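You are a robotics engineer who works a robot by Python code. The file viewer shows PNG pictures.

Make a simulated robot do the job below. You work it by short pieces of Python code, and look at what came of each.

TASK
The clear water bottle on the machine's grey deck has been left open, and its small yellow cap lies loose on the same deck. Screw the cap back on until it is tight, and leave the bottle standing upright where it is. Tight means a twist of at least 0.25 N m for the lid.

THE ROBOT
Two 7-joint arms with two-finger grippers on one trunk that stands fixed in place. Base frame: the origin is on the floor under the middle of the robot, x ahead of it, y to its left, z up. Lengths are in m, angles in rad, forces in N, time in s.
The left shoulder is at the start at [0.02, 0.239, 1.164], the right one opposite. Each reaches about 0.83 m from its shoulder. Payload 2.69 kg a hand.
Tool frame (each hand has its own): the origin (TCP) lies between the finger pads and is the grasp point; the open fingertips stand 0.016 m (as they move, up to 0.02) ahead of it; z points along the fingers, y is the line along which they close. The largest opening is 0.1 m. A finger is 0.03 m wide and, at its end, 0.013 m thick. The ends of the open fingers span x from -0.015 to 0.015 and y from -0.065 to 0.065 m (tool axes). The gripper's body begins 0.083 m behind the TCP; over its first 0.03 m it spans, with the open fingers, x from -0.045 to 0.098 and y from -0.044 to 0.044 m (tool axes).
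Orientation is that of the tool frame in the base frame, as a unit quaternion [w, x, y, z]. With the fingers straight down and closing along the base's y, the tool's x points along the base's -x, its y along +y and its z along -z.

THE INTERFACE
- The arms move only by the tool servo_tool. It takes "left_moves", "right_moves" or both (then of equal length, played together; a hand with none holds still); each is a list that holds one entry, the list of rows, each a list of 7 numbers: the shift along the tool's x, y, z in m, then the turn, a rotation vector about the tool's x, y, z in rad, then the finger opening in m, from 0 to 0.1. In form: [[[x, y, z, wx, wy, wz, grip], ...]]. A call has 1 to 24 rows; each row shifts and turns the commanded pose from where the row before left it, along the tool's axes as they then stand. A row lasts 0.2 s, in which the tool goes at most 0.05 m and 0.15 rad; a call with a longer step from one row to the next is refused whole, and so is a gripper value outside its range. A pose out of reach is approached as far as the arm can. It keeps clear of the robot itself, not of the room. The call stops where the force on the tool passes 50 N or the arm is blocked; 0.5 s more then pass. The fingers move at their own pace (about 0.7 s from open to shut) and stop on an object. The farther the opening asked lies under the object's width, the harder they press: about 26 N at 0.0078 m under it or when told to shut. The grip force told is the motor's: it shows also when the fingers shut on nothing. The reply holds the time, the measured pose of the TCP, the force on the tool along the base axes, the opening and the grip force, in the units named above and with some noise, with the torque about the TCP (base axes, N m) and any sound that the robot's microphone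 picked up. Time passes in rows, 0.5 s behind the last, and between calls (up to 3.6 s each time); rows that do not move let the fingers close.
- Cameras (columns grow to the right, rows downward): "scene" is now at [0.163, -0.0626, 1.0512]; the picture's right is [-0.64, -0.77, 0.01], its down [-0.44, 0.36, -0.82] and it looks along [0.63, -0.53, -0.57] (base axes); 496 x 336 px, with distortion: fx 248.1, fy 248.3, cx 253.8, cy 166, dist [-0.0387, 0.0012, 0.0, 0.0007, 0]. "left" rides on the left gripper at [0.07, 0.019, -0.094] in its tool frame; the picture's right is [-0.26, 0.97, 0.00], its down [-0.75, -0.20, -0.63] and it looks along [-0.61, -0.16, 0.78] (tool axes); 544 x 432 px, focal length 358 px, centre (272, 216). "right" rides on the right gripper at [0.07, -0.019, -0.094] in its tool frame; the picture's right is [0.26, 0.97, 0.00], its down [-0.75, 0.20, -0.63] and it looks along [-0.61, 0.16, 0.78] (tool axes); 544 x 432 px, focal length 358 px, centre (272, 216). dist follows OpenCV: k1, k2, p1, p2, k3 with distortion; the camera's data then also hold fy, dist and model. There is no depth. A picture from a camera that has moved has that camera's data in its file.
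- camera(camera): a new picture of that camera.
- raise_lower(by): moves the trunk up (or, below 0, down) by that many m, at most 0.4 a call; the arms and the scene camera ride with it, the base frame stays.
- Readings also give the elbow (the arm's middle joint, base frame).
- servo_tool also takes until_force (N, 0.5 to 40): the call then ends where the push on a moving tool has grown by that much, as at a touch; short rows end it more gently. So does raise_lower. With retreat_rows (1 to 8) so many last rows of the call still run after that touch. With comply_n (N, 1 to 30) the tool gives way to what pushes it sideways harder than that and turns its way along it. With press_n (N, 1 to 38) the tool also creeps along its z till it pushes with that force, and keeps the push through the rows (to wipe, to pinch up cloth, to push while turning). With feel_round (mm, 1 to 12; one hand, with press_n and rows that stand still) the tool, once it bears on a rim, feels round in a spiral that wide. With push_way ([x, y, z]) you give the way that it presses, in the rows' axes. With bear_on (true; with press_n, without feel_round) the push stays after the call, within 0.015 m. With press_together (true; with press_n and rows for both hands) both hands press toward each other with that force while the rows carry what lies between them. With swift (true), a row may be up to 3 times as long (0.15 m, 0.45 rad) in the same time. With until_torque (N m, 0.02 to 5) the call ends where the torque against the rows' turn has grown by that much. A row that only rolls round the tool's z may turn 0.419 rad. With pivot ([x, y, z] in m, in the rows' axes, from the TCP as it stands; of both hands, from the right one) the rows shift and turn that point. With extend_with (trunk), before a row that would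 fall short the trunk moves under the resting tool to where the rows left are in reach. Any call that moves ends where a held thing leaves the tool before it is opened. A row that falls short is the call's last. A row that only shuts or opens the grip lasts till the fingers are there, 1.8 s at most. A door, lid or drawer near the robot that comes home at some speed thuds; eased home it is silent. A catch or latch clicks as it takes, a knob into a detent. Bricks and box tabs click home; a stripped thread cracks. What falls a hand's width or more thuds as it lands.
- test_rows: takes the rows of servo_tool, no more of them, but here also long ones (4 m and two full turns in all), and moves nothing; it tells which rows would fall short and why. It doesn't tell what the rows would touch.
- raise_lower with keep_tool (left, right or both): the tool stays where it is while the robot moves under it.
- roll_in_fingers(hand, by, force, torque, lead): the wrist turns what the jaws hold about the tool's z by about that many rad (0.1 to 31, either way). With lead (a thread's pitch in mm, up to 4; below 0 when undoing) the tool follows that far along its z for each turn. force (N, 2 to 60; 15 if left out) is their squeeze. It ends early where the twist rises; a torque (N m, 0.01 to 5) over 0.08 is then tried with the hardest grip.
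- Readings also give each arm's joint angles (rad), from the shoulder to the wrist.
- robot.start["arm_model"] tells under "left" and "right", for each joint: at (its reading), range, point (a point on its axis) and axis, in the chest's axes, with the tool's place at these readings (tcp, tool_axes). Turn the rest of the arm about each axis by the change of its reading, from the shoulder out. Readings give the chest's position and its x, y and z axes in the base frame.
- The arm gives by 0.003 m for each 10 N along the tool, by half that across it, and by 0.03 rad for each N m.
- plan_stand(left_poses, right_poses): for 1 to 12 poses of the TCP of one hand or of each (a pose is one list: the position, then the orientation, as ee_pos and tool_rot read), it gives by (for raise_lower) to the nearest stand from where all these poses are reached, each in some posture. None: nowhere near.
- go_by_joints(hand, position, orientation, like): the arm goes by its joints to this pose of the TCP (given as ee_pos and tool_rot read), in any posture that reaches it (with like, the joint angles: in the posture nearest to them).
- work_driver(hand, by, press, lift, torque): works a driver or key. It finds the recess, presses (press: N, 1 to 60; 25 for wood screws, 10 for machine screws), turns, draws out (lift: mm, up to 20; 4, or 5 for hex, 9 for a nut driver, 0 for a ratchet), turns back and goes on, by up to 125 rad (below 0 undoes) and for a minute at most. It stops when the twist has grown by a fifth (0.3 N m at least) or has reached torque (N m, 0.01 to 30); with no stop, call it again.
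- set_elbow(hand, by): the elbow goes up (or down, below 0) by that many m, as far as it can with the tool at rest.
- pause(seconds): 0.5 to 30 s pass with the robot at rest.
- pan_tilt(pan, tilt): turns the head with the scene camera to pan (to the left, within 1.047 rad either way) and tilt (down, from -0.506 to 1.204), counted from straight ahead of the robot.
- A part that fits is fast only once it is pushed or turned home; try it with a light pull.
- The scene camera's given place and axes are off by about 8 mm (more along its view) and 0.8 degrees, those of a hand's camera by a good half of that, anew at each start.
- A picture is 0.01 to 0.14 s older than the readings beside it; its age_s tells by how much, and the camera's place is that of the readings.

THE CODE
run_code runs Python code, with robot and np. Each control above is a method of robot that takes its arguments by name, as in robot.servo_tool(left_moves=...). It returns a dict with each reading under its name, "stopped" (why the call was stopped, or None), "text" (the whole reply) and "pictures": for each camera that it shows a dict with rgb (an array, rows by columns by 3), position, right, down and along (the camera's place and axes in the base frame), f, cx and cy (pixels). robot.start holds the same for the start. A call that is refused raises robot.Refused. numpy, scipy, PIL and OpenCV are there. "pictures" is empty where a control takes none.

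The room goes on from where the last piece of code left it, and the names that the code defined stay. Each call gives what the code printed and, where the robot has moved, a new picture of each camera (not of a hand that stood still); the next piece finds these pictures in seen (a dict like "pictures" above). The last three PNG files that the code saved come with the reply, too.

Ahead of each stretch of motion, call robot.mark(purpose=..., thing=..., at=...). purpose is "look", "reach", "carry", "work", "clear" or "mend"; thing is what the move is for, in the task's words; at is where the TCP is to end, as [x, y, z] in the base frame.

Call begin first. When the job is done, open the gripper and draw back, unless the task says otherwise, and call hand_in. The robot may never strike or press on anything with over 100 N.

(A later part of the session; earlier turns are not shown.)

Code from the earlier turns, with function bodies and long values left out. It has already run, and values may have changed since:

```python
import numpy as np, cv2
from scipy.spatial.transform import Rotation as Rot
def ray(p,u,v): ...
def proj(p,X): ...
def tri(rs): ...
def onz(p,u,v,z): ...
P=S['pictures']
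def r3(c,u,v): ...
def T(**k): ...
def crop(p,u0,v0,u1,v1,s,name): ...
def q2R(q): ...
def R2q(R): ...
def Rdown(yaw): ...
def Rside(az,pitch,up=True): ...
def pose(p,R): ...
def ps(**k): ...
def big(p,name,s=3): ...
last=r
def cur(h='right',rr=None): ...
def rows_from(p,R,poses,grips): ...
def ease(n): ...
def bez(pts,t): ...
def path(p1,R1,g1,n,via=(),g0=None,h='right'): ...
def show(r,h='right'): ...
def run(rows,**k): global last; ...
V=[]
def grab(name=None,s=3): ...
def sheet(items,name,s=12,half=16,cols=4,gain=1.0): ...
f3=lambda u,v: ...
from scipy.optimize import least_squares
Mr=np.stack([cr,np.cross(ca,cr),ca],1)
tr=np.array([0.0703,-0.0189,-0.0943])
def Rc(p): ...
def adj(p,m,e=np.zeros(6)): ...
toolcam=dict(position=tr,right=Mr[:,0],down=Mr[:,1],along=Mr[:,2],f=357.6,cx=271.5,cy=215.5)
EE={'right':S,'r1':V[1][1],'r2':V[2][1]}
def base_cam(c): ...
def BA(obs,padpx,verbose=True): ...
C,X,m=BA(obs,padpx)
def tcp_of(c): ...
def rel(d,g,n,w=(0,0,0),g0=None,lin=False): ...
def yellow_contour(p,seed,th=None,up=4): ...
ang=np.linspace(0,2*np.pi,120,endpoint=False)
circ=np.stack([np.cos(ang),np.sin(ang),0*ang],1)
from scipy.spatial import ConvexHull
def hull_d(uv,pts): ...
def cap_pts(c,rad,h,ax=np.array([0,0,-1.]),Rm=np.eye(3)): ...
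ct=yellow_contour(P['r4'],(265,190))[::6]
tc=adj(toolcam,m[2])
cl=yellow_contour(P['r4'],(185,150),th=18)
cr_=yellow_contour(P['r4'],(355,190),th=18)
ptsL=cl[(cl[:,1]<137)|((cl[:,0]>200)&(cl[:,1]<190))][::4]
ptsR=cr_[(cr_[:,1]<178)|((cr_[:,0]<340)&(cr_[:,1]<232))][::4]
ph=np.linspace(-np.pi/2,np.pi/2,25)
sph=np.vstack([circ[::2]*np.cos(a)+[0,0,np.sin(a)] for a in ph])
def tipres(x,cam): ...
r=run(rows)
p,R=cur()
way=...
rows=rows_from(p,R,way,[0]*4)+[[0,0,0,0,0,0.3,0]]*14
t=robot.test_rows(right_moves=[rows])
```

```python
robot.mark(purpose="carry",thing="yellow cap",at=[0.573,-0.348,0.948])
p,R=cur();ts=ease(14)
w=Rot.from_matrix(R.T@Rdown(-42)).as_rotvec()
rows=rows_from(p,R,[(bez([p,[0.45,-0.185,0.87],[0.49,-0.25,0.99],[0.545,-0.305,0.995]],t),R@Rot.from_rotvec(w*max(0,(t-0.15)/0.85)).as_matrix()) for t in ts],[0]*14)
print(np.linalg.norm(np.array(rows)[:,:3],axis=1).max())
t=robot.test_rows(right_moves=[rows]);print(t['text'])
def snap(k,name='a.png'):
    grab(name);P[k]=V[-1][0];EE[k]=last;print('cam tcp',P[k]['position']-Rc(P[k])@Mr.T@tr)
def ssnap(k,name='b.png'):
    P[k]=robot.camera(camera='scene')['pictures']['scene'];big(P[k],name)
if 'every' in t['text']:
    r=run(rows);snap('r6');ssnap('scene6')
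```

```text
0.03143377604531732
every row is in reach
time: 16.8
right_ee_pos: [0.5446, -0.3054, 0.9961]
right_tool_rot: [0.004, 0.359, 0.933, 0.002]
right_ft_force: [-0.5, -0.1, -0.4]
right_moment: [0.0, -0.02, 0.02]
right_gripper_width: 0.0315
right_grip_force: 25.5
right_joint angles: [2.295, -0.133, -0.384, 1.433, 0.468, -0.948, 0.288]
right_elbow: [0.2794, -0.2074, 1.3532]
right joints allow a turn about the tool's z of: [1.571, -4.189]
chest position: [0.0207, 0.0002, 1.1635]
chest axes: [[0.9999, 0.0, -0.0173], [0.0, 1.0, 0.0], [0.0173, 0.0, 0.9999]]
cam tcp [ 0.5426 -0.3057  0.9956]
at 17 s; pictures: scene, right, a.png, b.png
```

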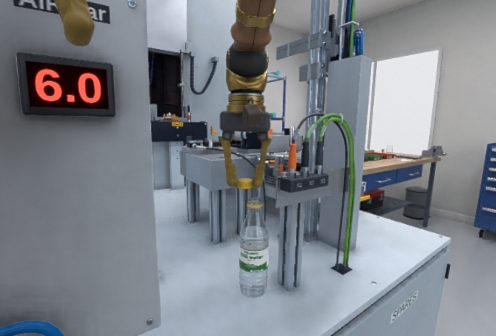

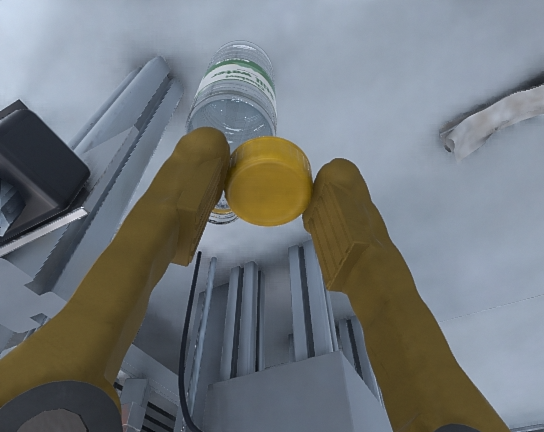

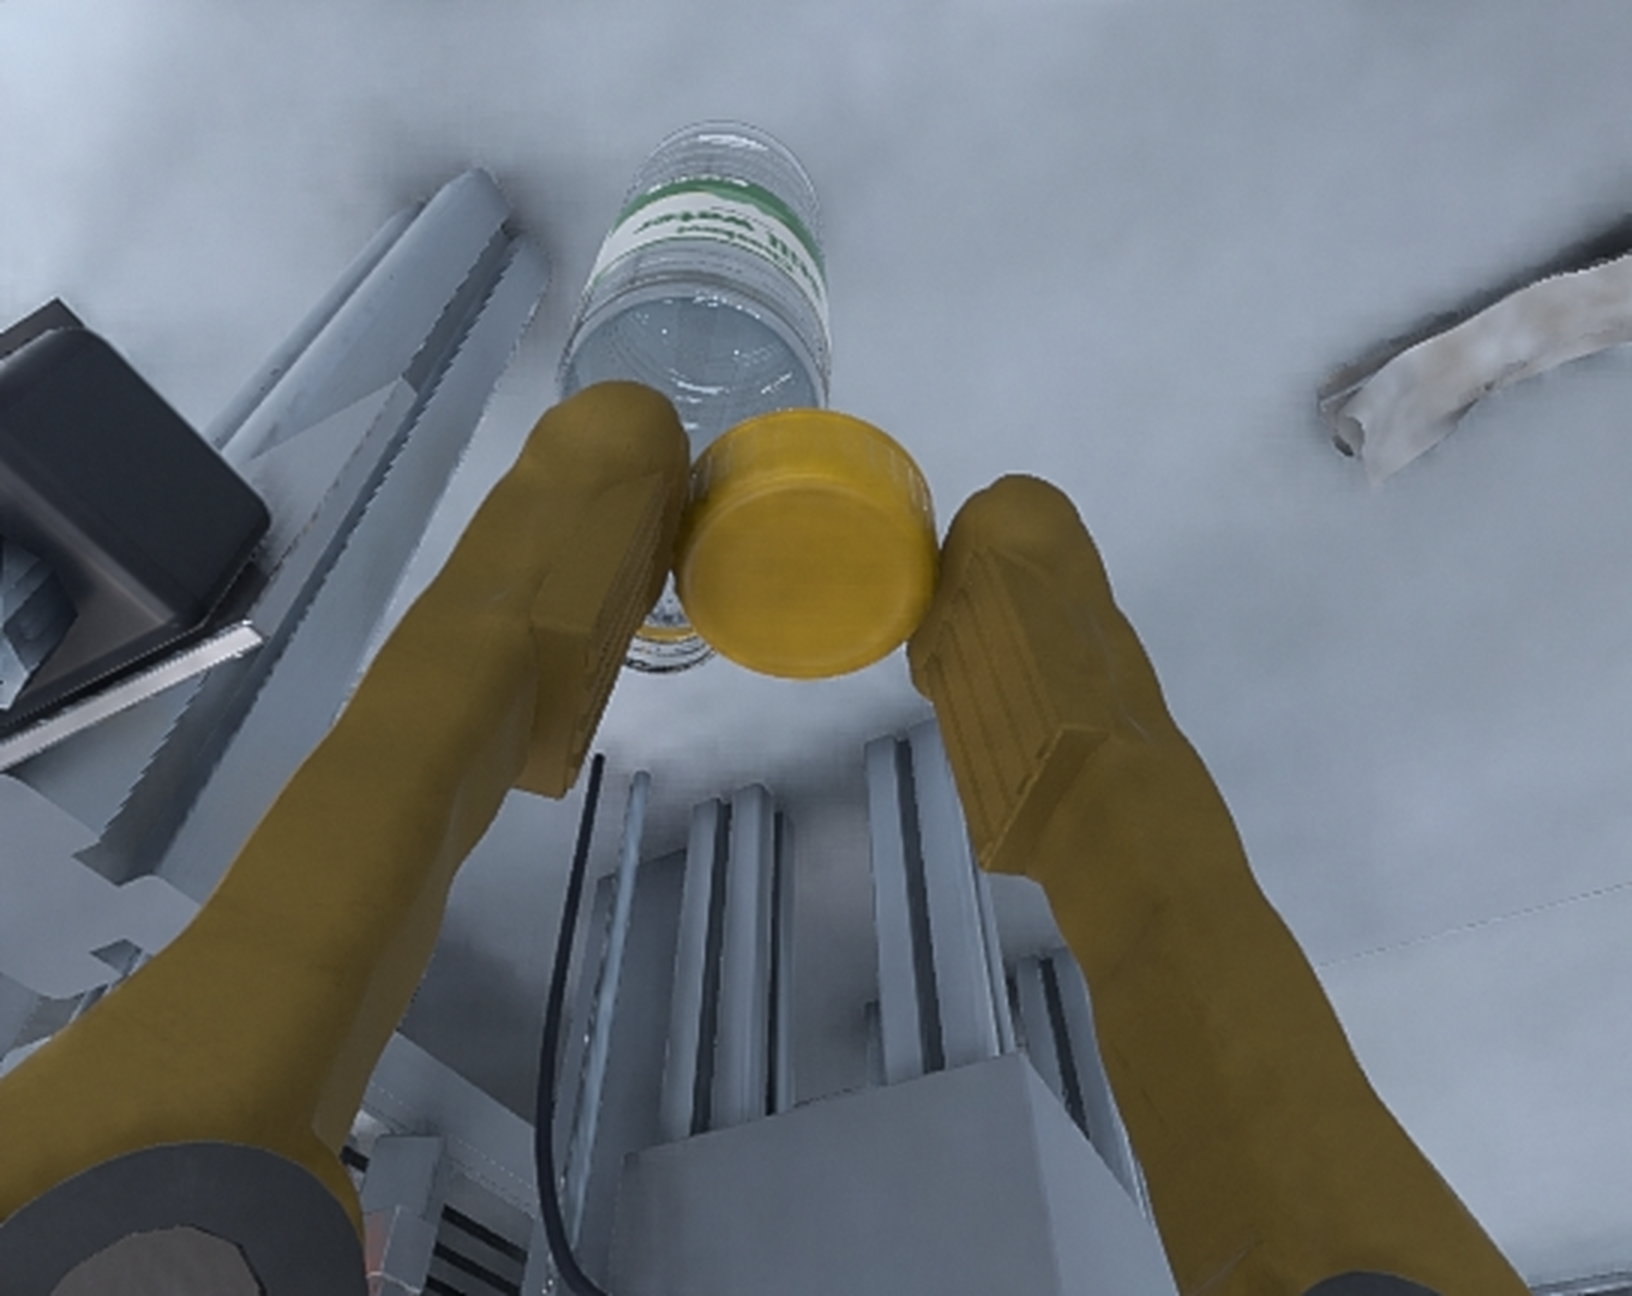

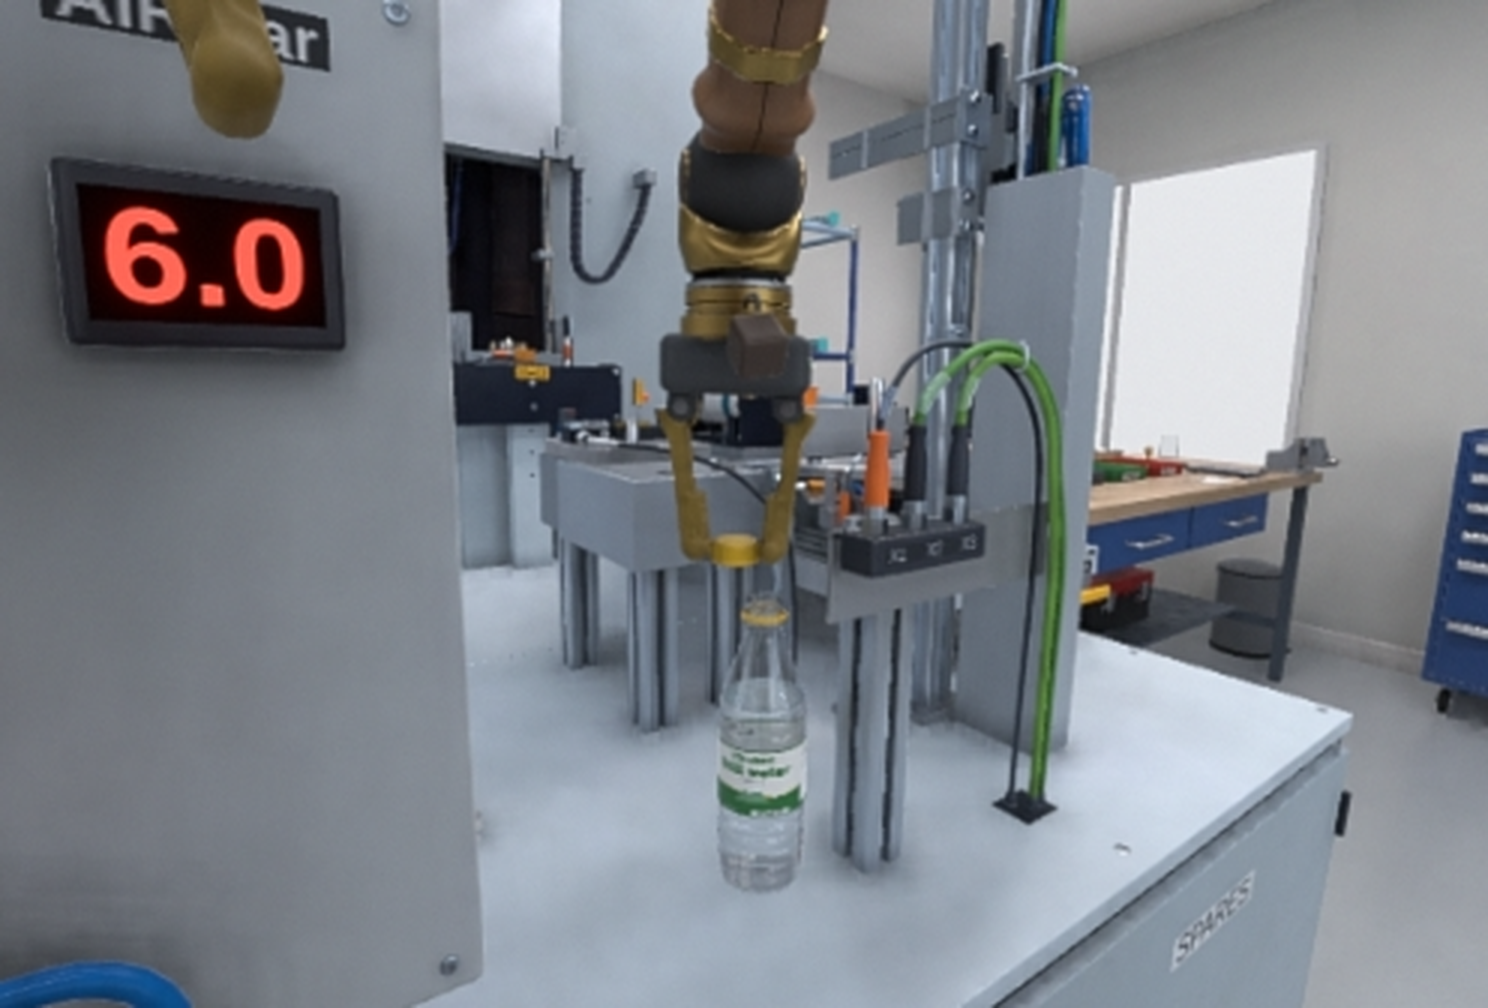

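```python
r=run(path([0.572,-0.347,0.992],Rdown(-50),0,6));snap('r7');ssnap('scene7')
```

```text
time: 18.4
right_ee_pos: [0.5713, -0.3481, 0.9919]
right_tool_rot: [-0.004, 0.421, 0.907, 0.0]
right_ft_force: [-0.5, 1.2, 0.9]
right_moment: [-0.03, 0.0, -0.01]
right_gripper_width: 0.0315
right_grip_force: 25.7
right_joint angles: [2.176, -0.044, -0.454, 1.204, 0.457, -1.066, 0.405]
right_elbow: [0.2997, -0.2371, 1.3273]
right joints allow a turn about the tool's z of: [2.793, -4.014]
chest position: [0.0208, 0.0002, 1.1635]
chest axes: [[0.9998, 0.0, -0.0174], [0.0, 1.0, 0.0], [0.0174, 0.0, 0.9998]]
cam tcp [ 0.5716 -0.3471  0.993 ]
at 18 s; pictures: scene, right, a.png, b.png
```

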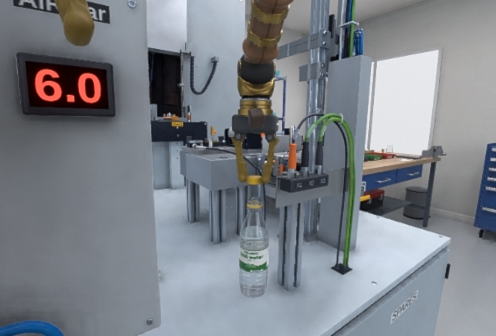

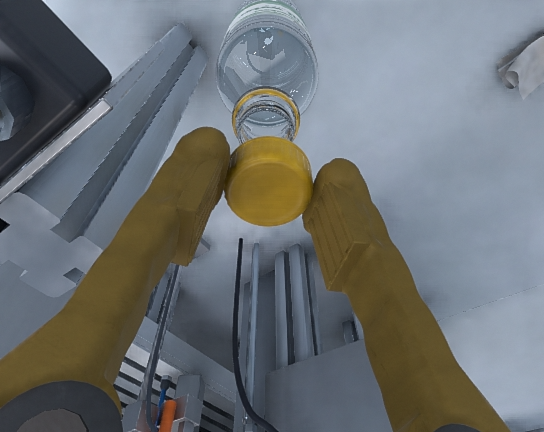

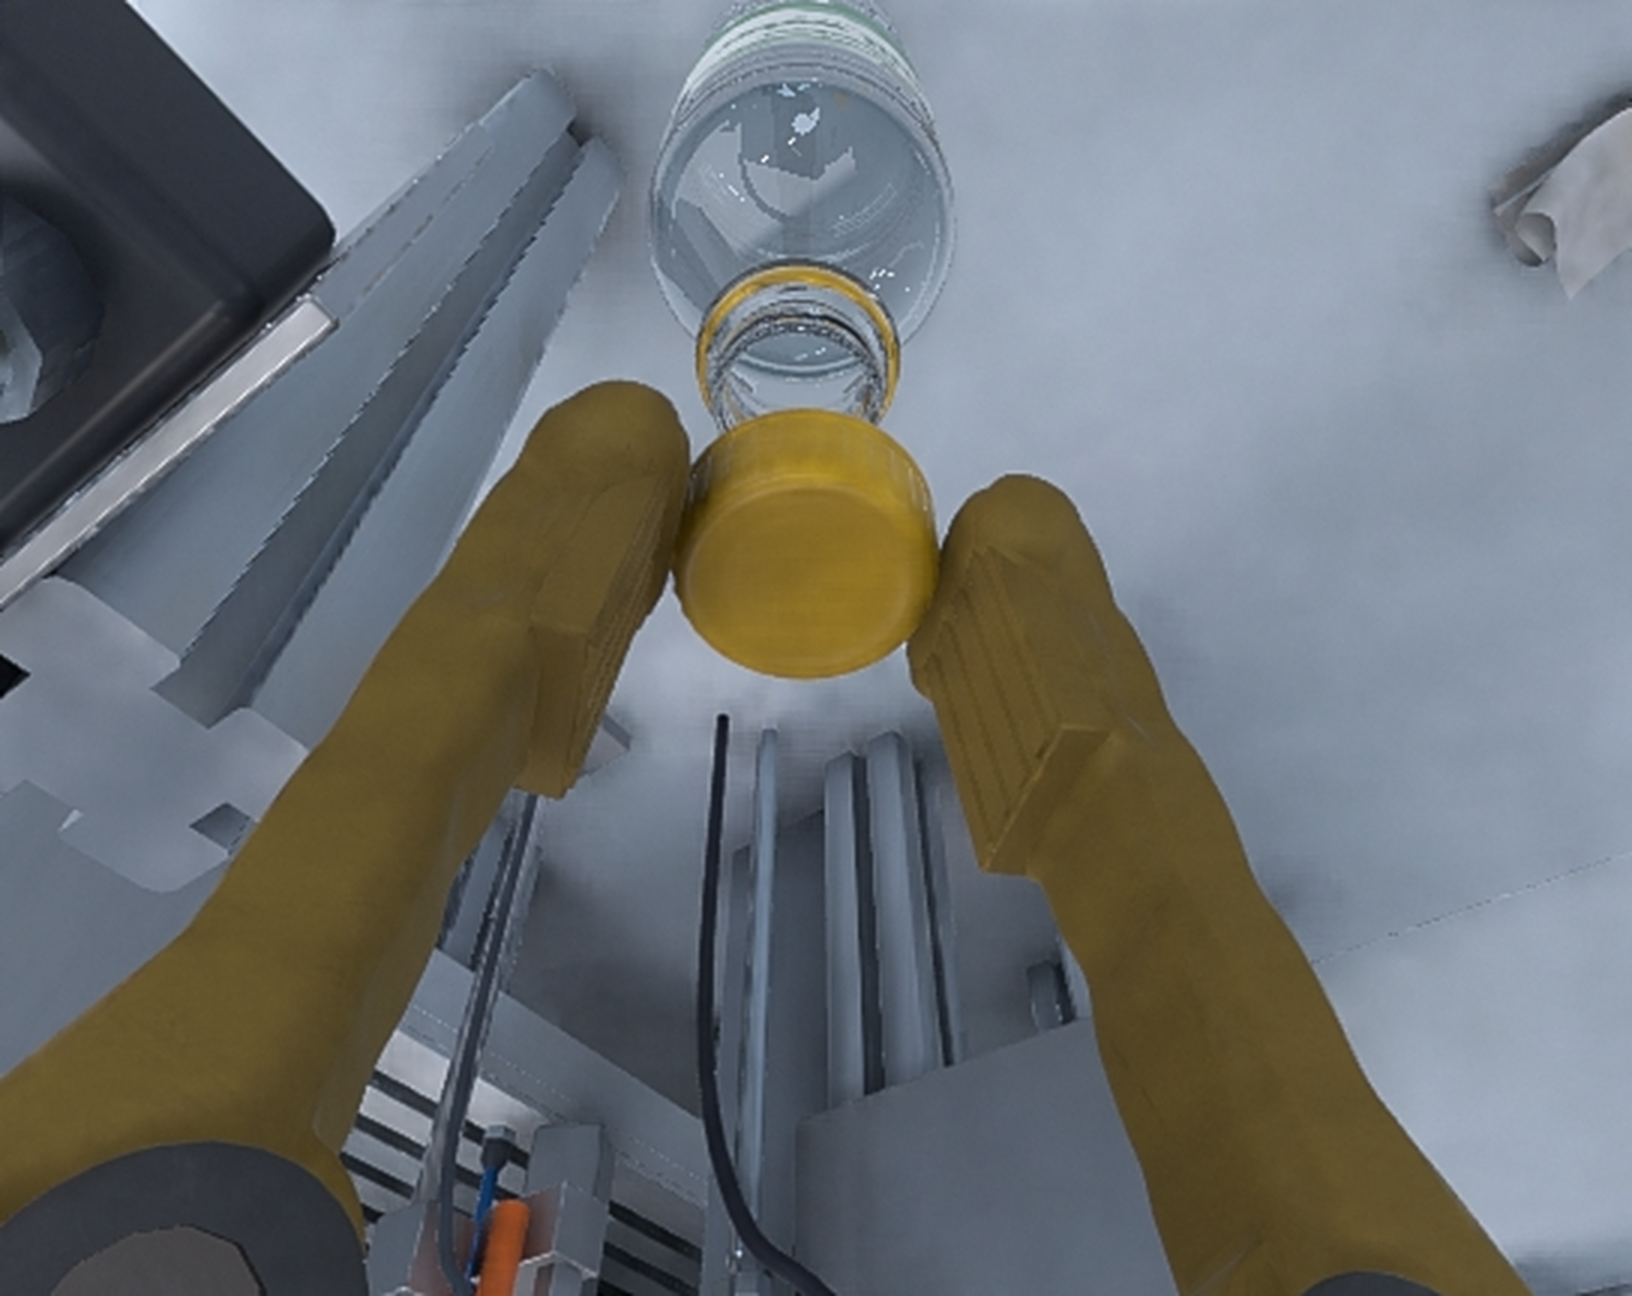

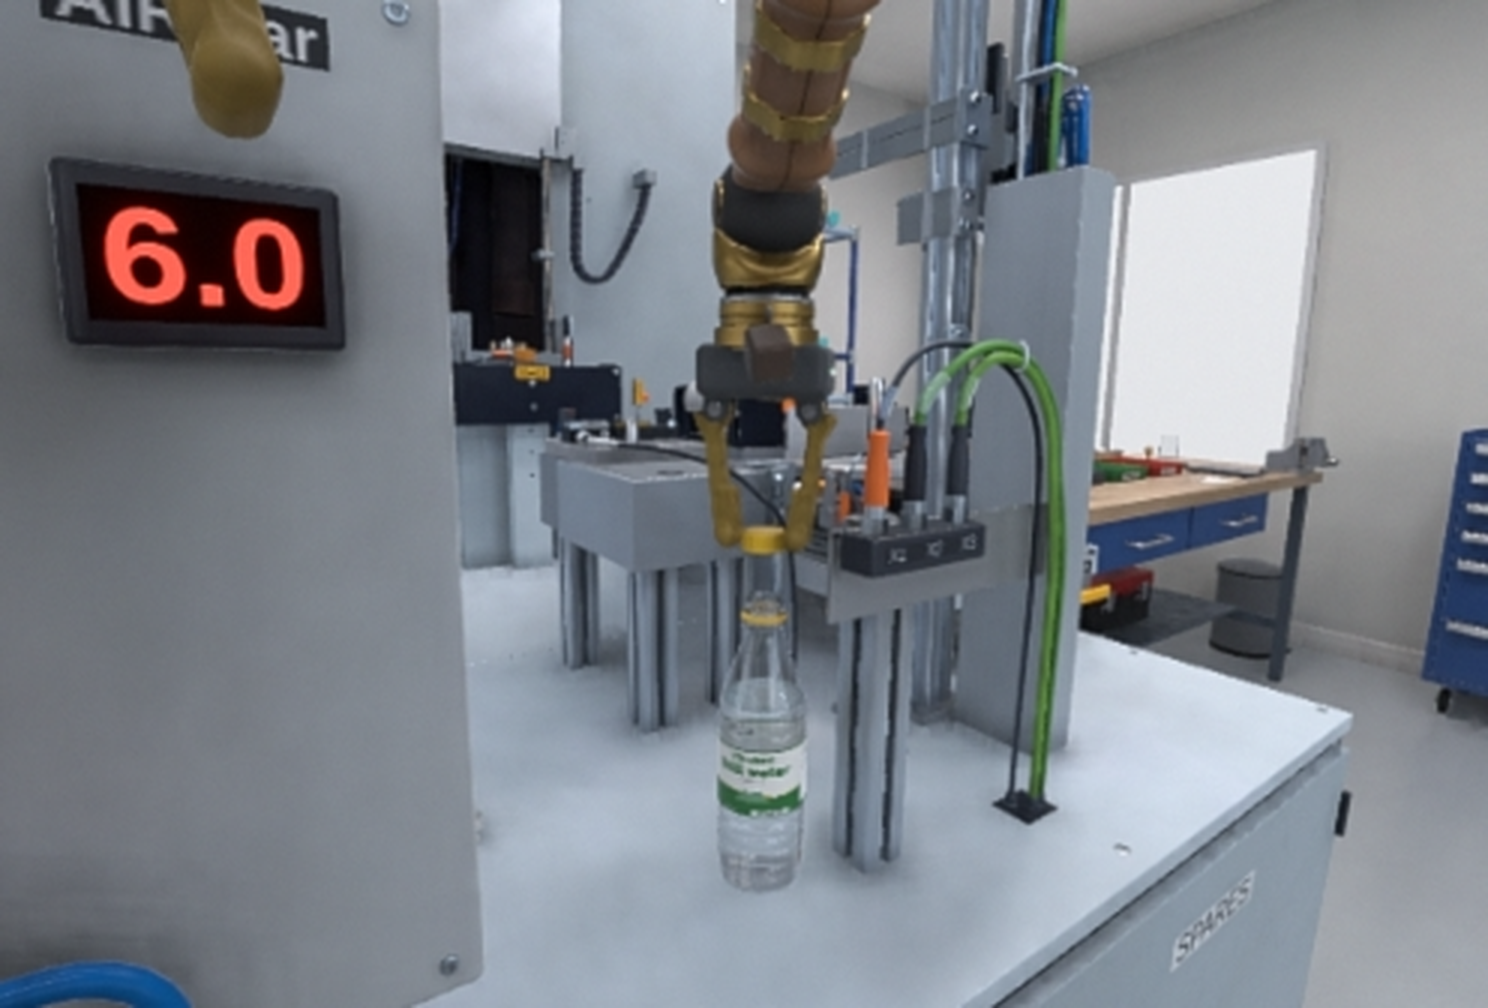

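```python
crop(P['r7'],215,75,325,165,13,'a.png');crop(P['scene7'],230,165,280,215,24,'b.png');crop(P['scene6'],222,165,272,215,24,'c.png')
a=[robot.camera(camera='scene')['pictures']['scene']['rgb'].astype(float) for i in range(2)]
print(np.abs(a[0]-a[1]).mean())
```

```text
0.8633592549923195
at 18 s; pictures: a.png, b.png, c.png
```

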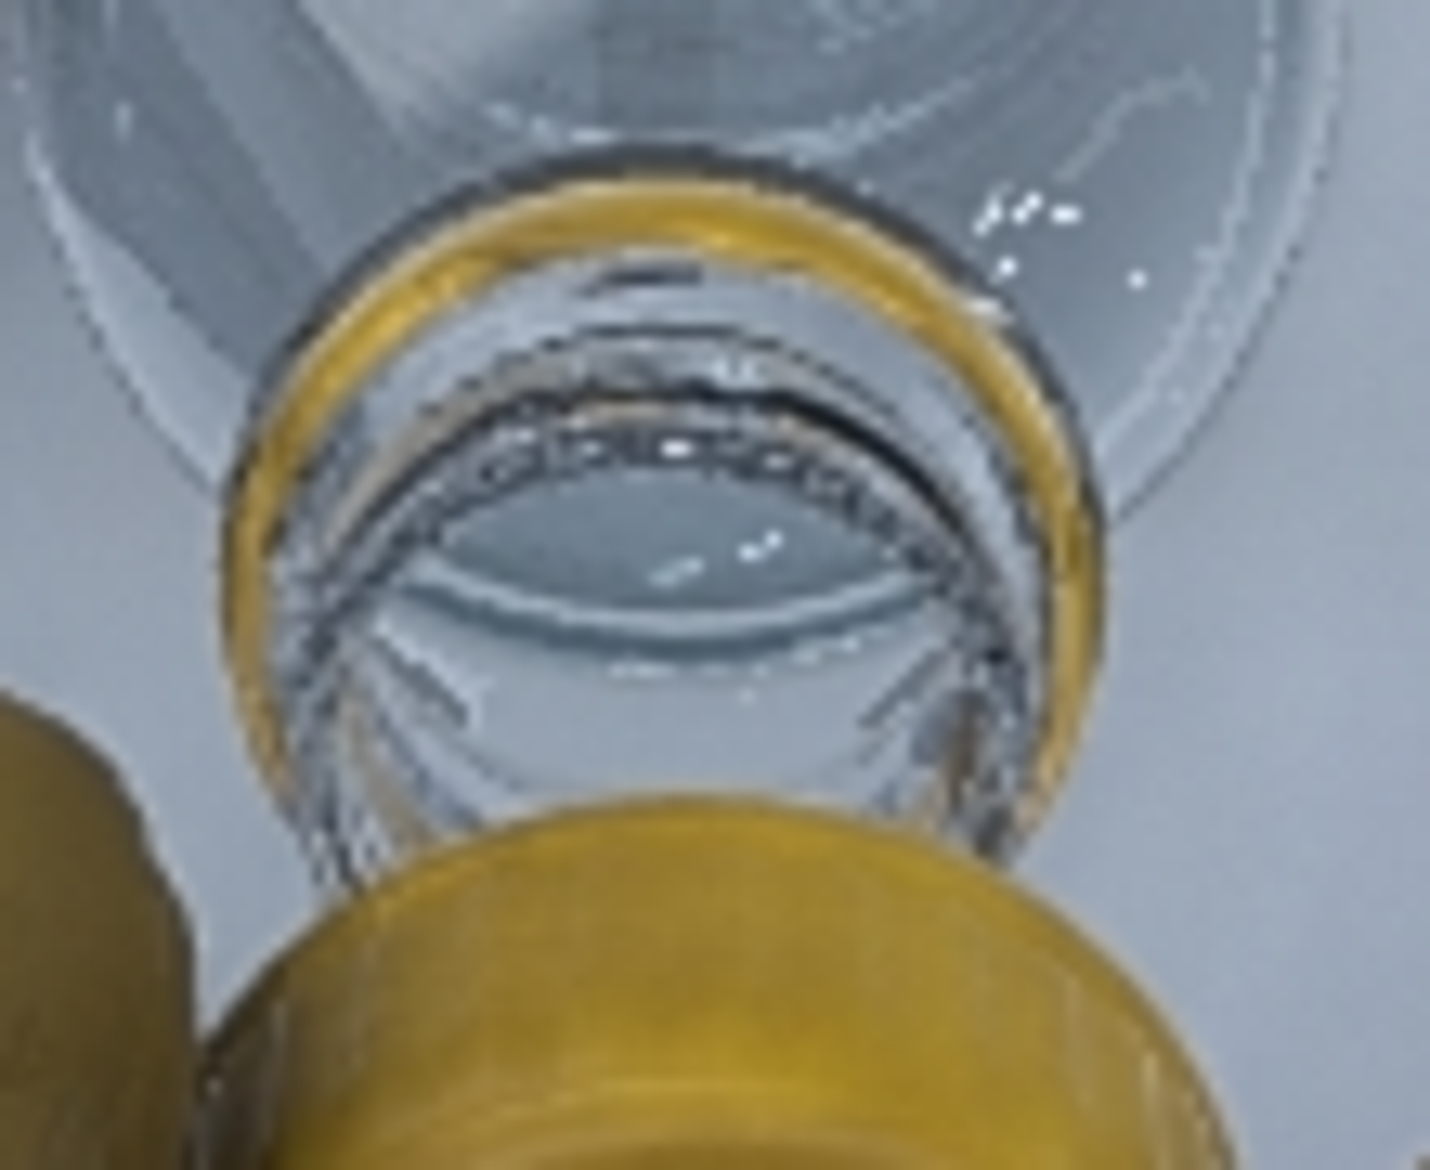

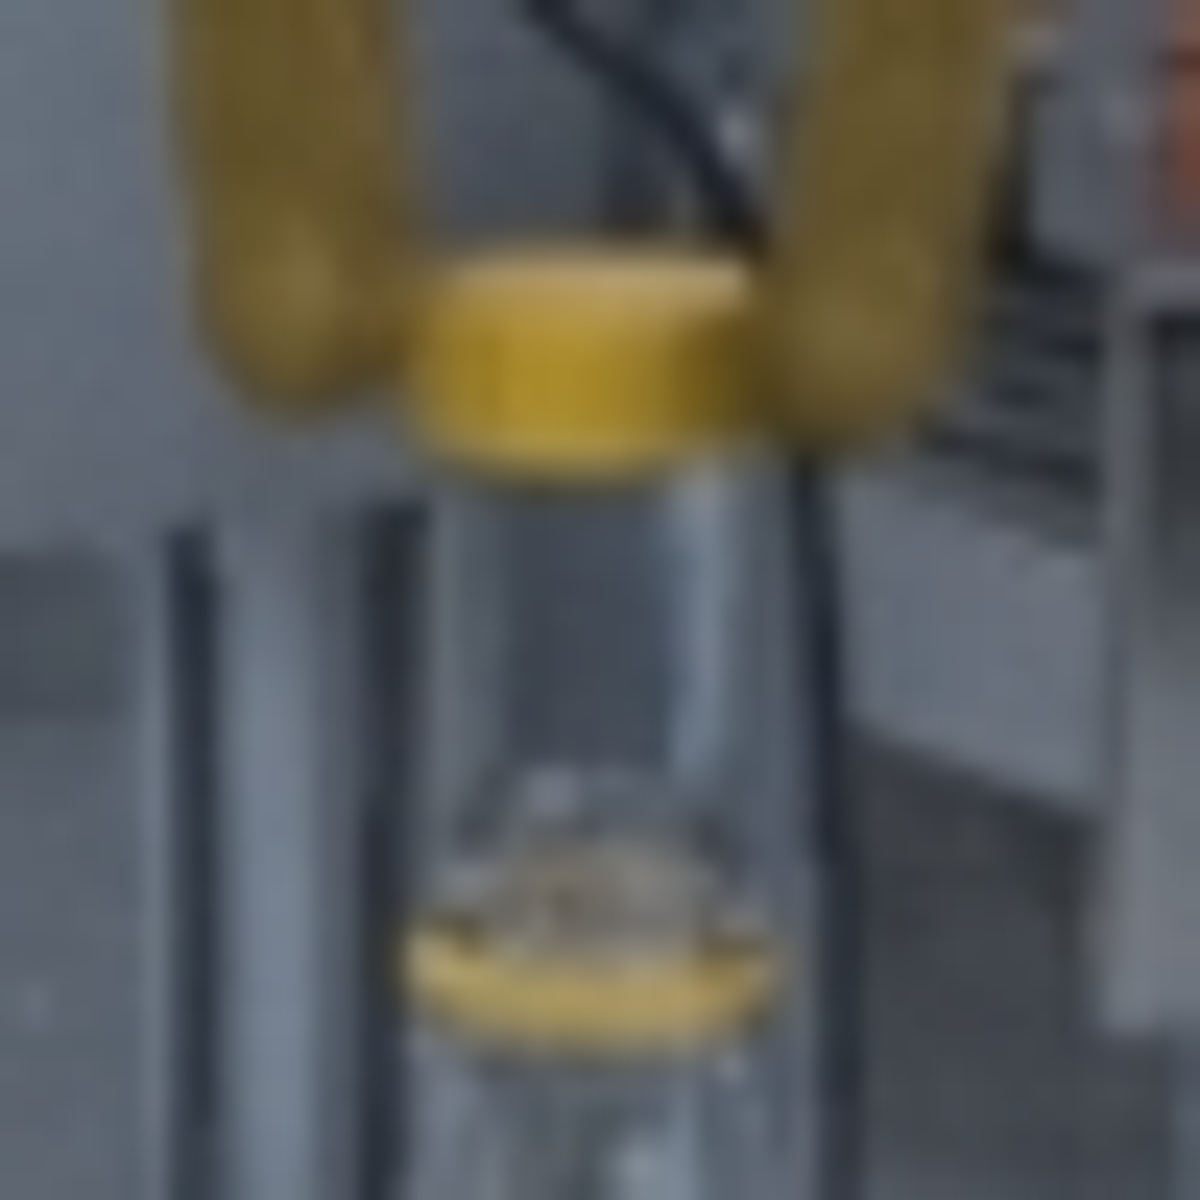

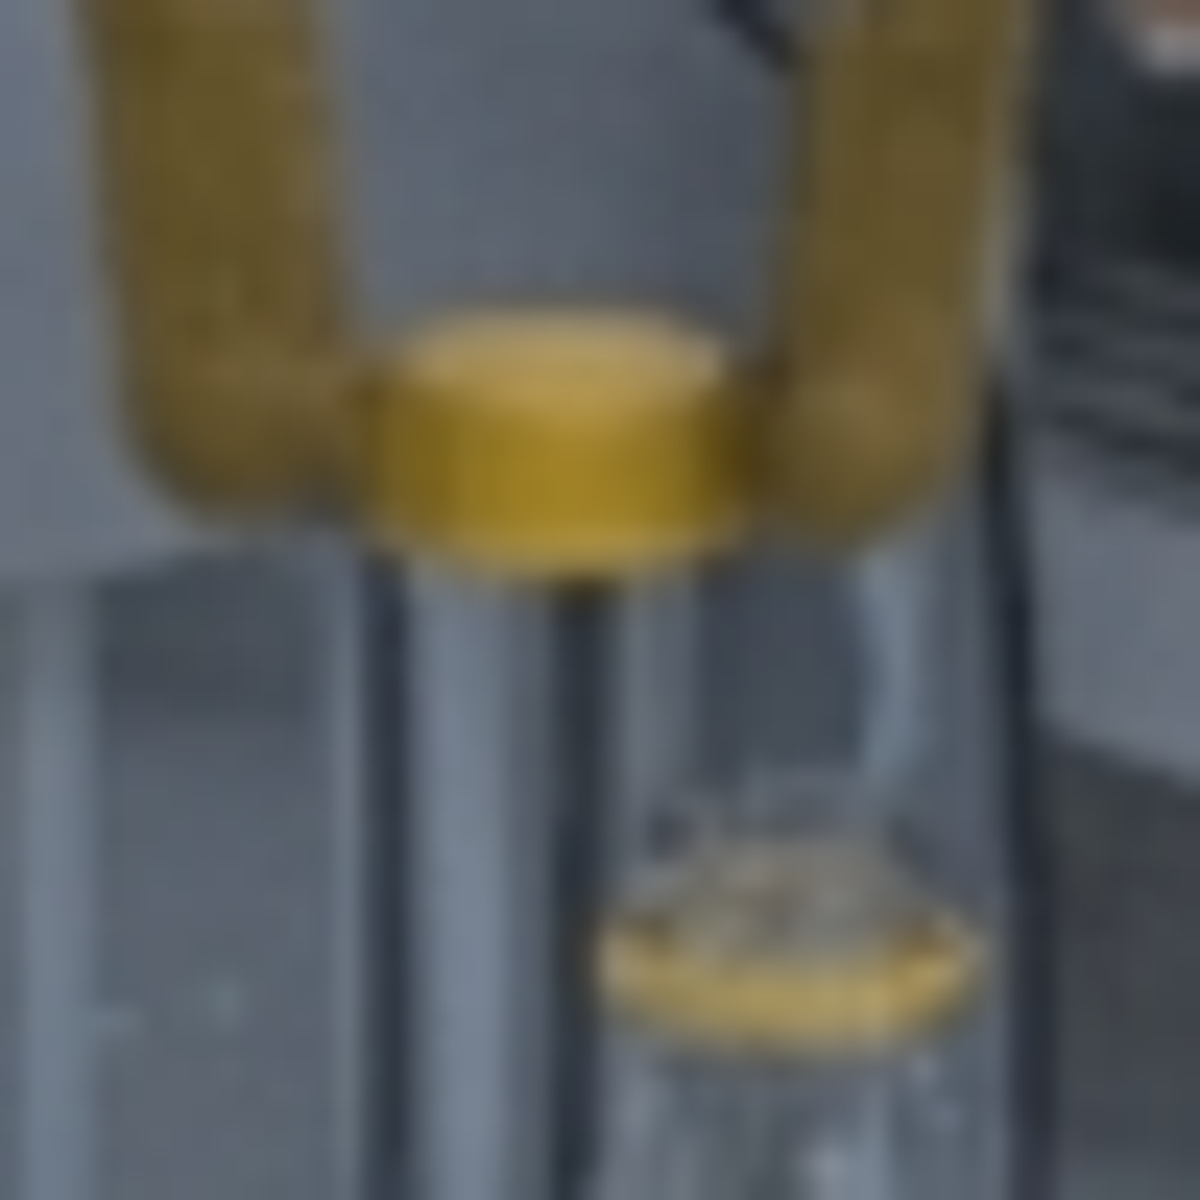

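```python
# hand camera, shifted so that the held cap is on the tool axis
tc=adj(toolcam,m[2])
cc=yellow_contour(P['r7'],(268,190))
sel=cc[((cc[:,0]>233)&(cc[:,0]<309)&(cc[:,1]<165)&(cc[:,1]>130))|((cc[:,0]>229)&(cc[:,0]<299)&(cc[:,1]>200)&(cc[:,1]<230))][::4]
s=least_squares(lambda x:hull_d(proj(tc,cap_pts(np.array([x[0],x[1],0.0205]),x[2],x[3])),sel),[0,0,0.015,0.012],x_scale=0.001,loss='soft_l1');print('cap in tool',s.x,np.std(s.fun))
capT=np.array([s.x[0],s.x[1],0.0205]);caprad=s.x[2]
def pose_of(k):
    R=Rc(P[k])@Mr.T;return 0.5*(np.array(EE[k]['right_ee_pos'])+P[k]['position']-R@tr),R
def wcam(k):
    p,R=pose_of(k);q=dict(tc);q['position']=p+R@tc['position']
    for a in('right','down','along'): q[a]=R@tc[a]
    return q
p7,R7=pose_of('r7');capW=p7+R7@capT;print('cap bottom world',capW,'tool z',R7[:,2])
sc=adj(P['scene7'],m[0])
ring=np.array([(232,560),(255,440),(340,310),(480,212),(660,176),(850,217),(985,325),(1068,450),(1095,580)])/13+[214.5,74.5]
uvc=proj(sc,capW+circ*caprad);print('cap pred',uvc[:,0].mean(),uvc[:,1].max(),'seen',229.5+587/24,164.5+480/24)
for z in (0.918,0.921,0.924,0.927):
    s=least_squares(lambda x:hull_d(proj(wcam('r7'),np.array([x[0],x[1],z])+circ*x[2]),ring),[0.572,-0.348,0.015],x_scale=0.001)
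    uv=proj(sc,np.array([*s.x[:2],z])+circ*s.x[2])
    print(z,s.x,round(np.std(s.fun),2),'off',s.x[:2]-capW[:2],'scene du,dv',uv[:,0].mean()-uvc[:,0].mean(),uv[:,1].max()-uvc[:,1].max(),'seen',5/24,572/24)
```

```text
cap in tool [-0.0015  0.0006  0.015   0.0152] 1.2014951161620715
cap bottom world [ 0.5727 -0.3483  0.9719] tool z [-0.0074  0.0024 -1.    ]
cap pred 253.83676101905172 185.73225732124726 seen 253.95833333333334 184.5
0.918 [ 0.5748 -0.3521  0.0167] 0.16 off [ 0.0021 -0.0038] scene du,dv 0.3670958206471653 25.181500649758505 seen 0.20833333333333334 23.833333333333332
0.921 [ 0.5737 -0.3513  0.0164] 0.16 off [ 0.001 -0.003] scene du,dv 0.38012254579686555 23.961534095311663 seen 0.20833333333333334 23.833333333333332
0.924 [ 0.5726 -0.3505  0.0161] 0.16 off [-0.0001 -0.0022] scene du,dv 0.3932472578839281 22.734032107119248 seen 0.20833333333333334 23.833333333333332
0.927 [ 0.5715 -0.3497  0.0158] 0.16 off [-0.0012 -0.0014] scene du,dv 0.4064709968497766 21.498931765562645 seen 0.20833333333333334 23.833333333333332
at 18 s; pictures: none, as the robot has not moved
```

```python
r=run(rel([0.0004,-0.0025,-0.026],0,6,w=(-0.001,-0.005,0)),until_force=3);snap('r8');ssnap('scene8')
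crop(P['r8'],205,95,335,235,10,'a.png');crop(P['scene8'],230,170,280,220,24,'b.png')
```

```text
time: 20.1
right_ee_pos: [0.5706, -0.3497, 0.9653]
right_tool_rot: [0.0, 0.422, 0.907, 0.002]
right_ft_force: [0.1, 0.1, 0.5]
right_moment: [0.02, 0.03, -0.01]
right_gripper_width: 0.0315
right_grip_force: 25.5
right_joint angles: [2.136, -0.031, -0.436, 1.216, 0.468, -1.004, 0.393]
right_elbow: [0.3066, -0.2398, 1.3129]
right joints allow a turn about the tool's z of: [2.793, -4.014]
chest position: [0.0208, 0.0001, 1.1635]
chest axes: [[0.9998, 0.0, -0.0174], [0.0, 1.0, 0.0001], [0.0174, -0.0001, 0.9998]]
cam tcp [ 0.5714 -0.3496  0.965 ]
at 20 s; pictures: scene, right, a.png, b.png
```

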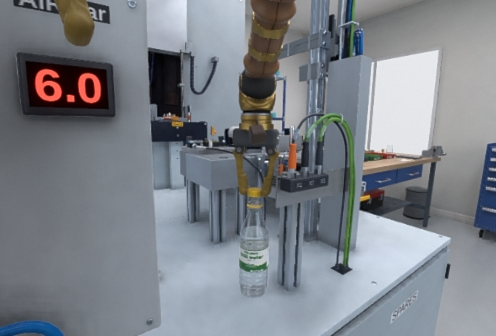

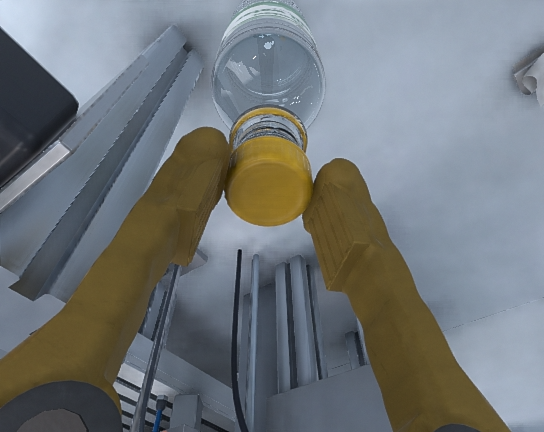

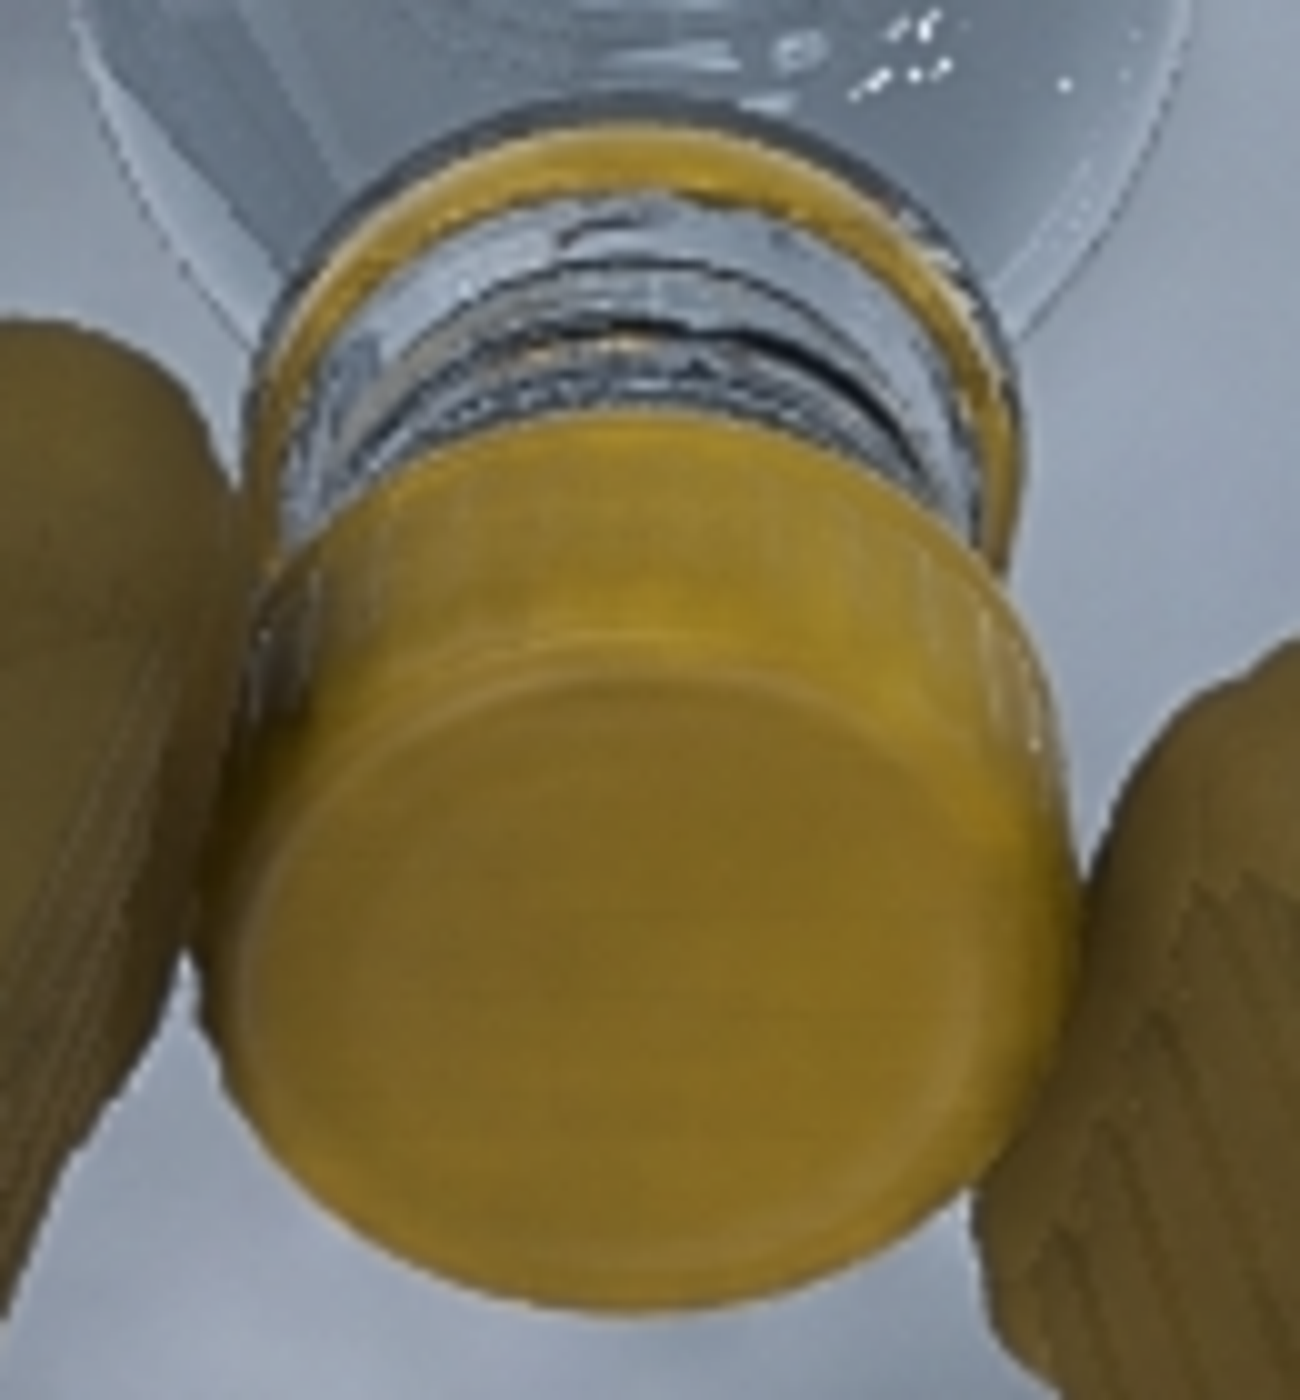

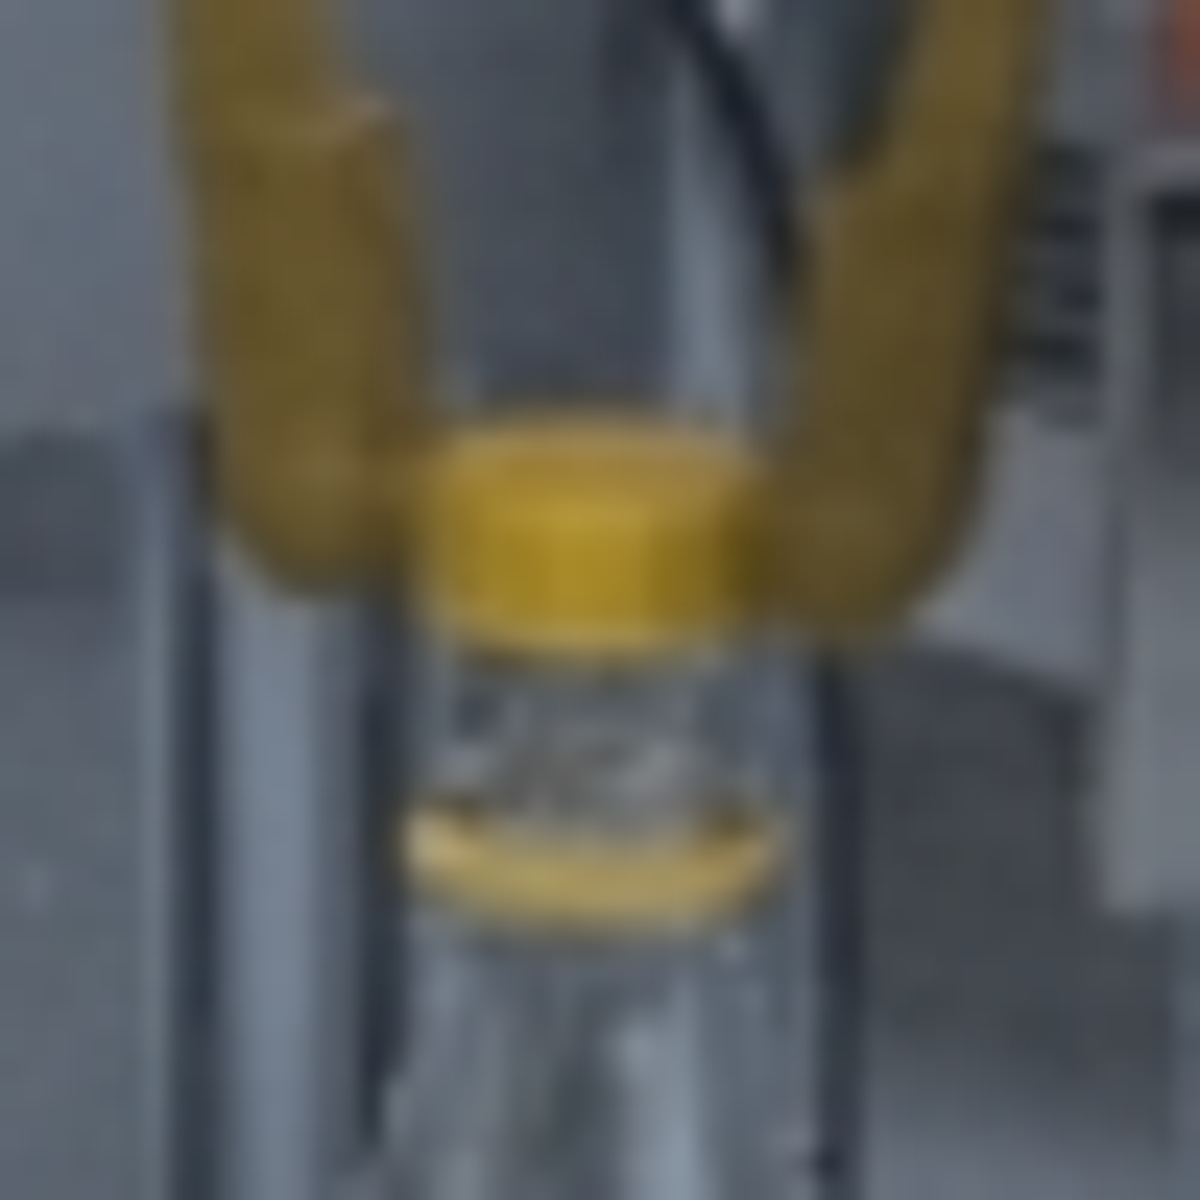

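```python
o8=np.array([204.5,94.5])
capb=np.array([(275,585),(370,490),(490,432),(630,410),(780,432),(900,490),(1000,585),(1050,700),(1078,880),(200,1000),(260,1140),(400,1262),(630,1315),(830,1280),(950,1205)])/10+o8
s=least_squares(lambda x:hull_d(proj(tc,cap_pts(np.array([x[0],x[1],0.0205]),x[2],x[3])),capb),[0,0,0.015,0.012],x_scale=0.001);print('cap in tool',s.x,np.std(s.fun))
capT=np.array([s.x[0],s.x[1],0.0205]);caprad=s.x[2]
p8,R8=pose_of('r8');capW=p8+R8@capT;print(capW,R8[:,2])
ring8=np.array([(252,470),(280,360),(360,235),(480,152),(630,122),(790,152),(900,230),(985,350),(1015,470)])/10+o8
sc=adj(P['scene8'],m[0]);uvc=proj(sc,capW+circ*caprad)
for z in (0.918,0.920,0.922,0.924):
    s=least_squares(lambda x:hull_d(proj(wcam('r8'),np.array([x[0],x[1],z])+circ*x[2]),ring8),[0.572,-0.348,0.015],x_scale=0.001)
    uv=proj(sc,np.array([*s.x[:2],z])+circ*s.x[2])
    print(z,s.x,round(np.std(s.fun),2),'off',s.x[:2]-capW[:2],'scene du,dv',round(uv[:,0].mean()-uvc[:,0].mean(),2),round(uv[:,1].max()-uvc[:,1].max(),2),'seen',-0.1,272/24)
im=P['scene8']['rgb'].astype(float);y=im[...,0]-im[...,2];print(np.c_[np.arange(194,213),y[194:213,253:257].mean(1)])
```

```text
cap in tool [-0.0022  0.0006  0.0157  0.0134] 0.2456783865305346
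[ 0.5729 -0.3509  0.9447] [-0.0001  0.0037 -1.    ]
0.918 [ 0.574  -0.3519  0.0166] 0.36 off [ 0.0011 -0.001 ] scene du,dv -0.18 12.39 seen -0.1 11.333333333333334
0.92 [ 0.5731 -0.3513  0.0164] 0.36 off [ 0.0002 -0.0004] scene du,dv -0.16 11.6 seen -0.1 11.333333333333334
0.922 [ 0.5723 -0.3506  0.0161] 0.36 off [-0.0006  0.0002] scene du,dv -0.14 10.8 seen -0.1 11.333333333333334
0.924 [ 0.5714 -0.35    0.0159] 0.36 off [-0.0015  0.0009] scene du,dv -0.12 10.0 seen -0.1 11.333333333333334
[[194.   122.75]
 [195.   113.  ]
 [196.    84.  ]
 [197.    39.5 ]
 [198.     3.75]
 [199.   -10.  ]
 [200.    -7.75]
 [201.    -4.  ]
 [202.    -3.25]
 [203.    -2.  ]
 [204.    10.5 ]
 [205.    39.5 ]
 [206.    67.25]
 [207.    61.5 ]
 [208.    27.5 ]
 [209.    -2.25]
 [210.   -15.25]
 [211.   -17.5 ]
 [212.   -17.25]]
at 20 s; pictures: none, as the robot has not moved
```

```python
robot.mark(purpose="carry",thing="yellow cap",at=[0.571,-0.3497,0.949])
rows=rel([0,0,-0.010],0,4,lin=True)+rel([0,0,-0.012],0,11,lin=True)
r=run(rows,until_force=3);snap('r9');ssnap('scene9')
crop(P['r9'],205,95,335,235,8,'a.png');crop(P['scene9'],230,170,280,220,20,'b.png')
```

```text
time: 21.7
right_ee_pos: [0.5713, -0.3504, 0.9584]
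right_tool_rot: [0.0, 0.422, 0.907, 0.002]
right_ft_force: [0.2, 0.0, 0.1]
right_moment: [-0.03, -0.02, -0.02]
right_gripper_width: 0.0315
right_grip_force: 26.0
right_joint angles: [2.122, -0.028, -0.433, 1.215, 0.468, -0.99, 0.393]
right_elbow: [0.3052, -0.2431, 1.3076]
right joints allow a turn about the tool's z of: [2.793, -4.014]
chest position: [0.0207, 0.0002, 1.1635]
chest axes: [[0.9999, 0.0, -0.0173], [0.0, 1.0, 0.0], [0.0173, 0.0, 0.9999]]
stopped in row 5 (right hand): the force on the tool changed by as much as was asked; the commanded pose now lies on the row's line, as far along as the tool got
cam tcp [ 0.5716 -0.3503  0.9579]
at 22 s; pictures: scene, right, a.png, b.png
```

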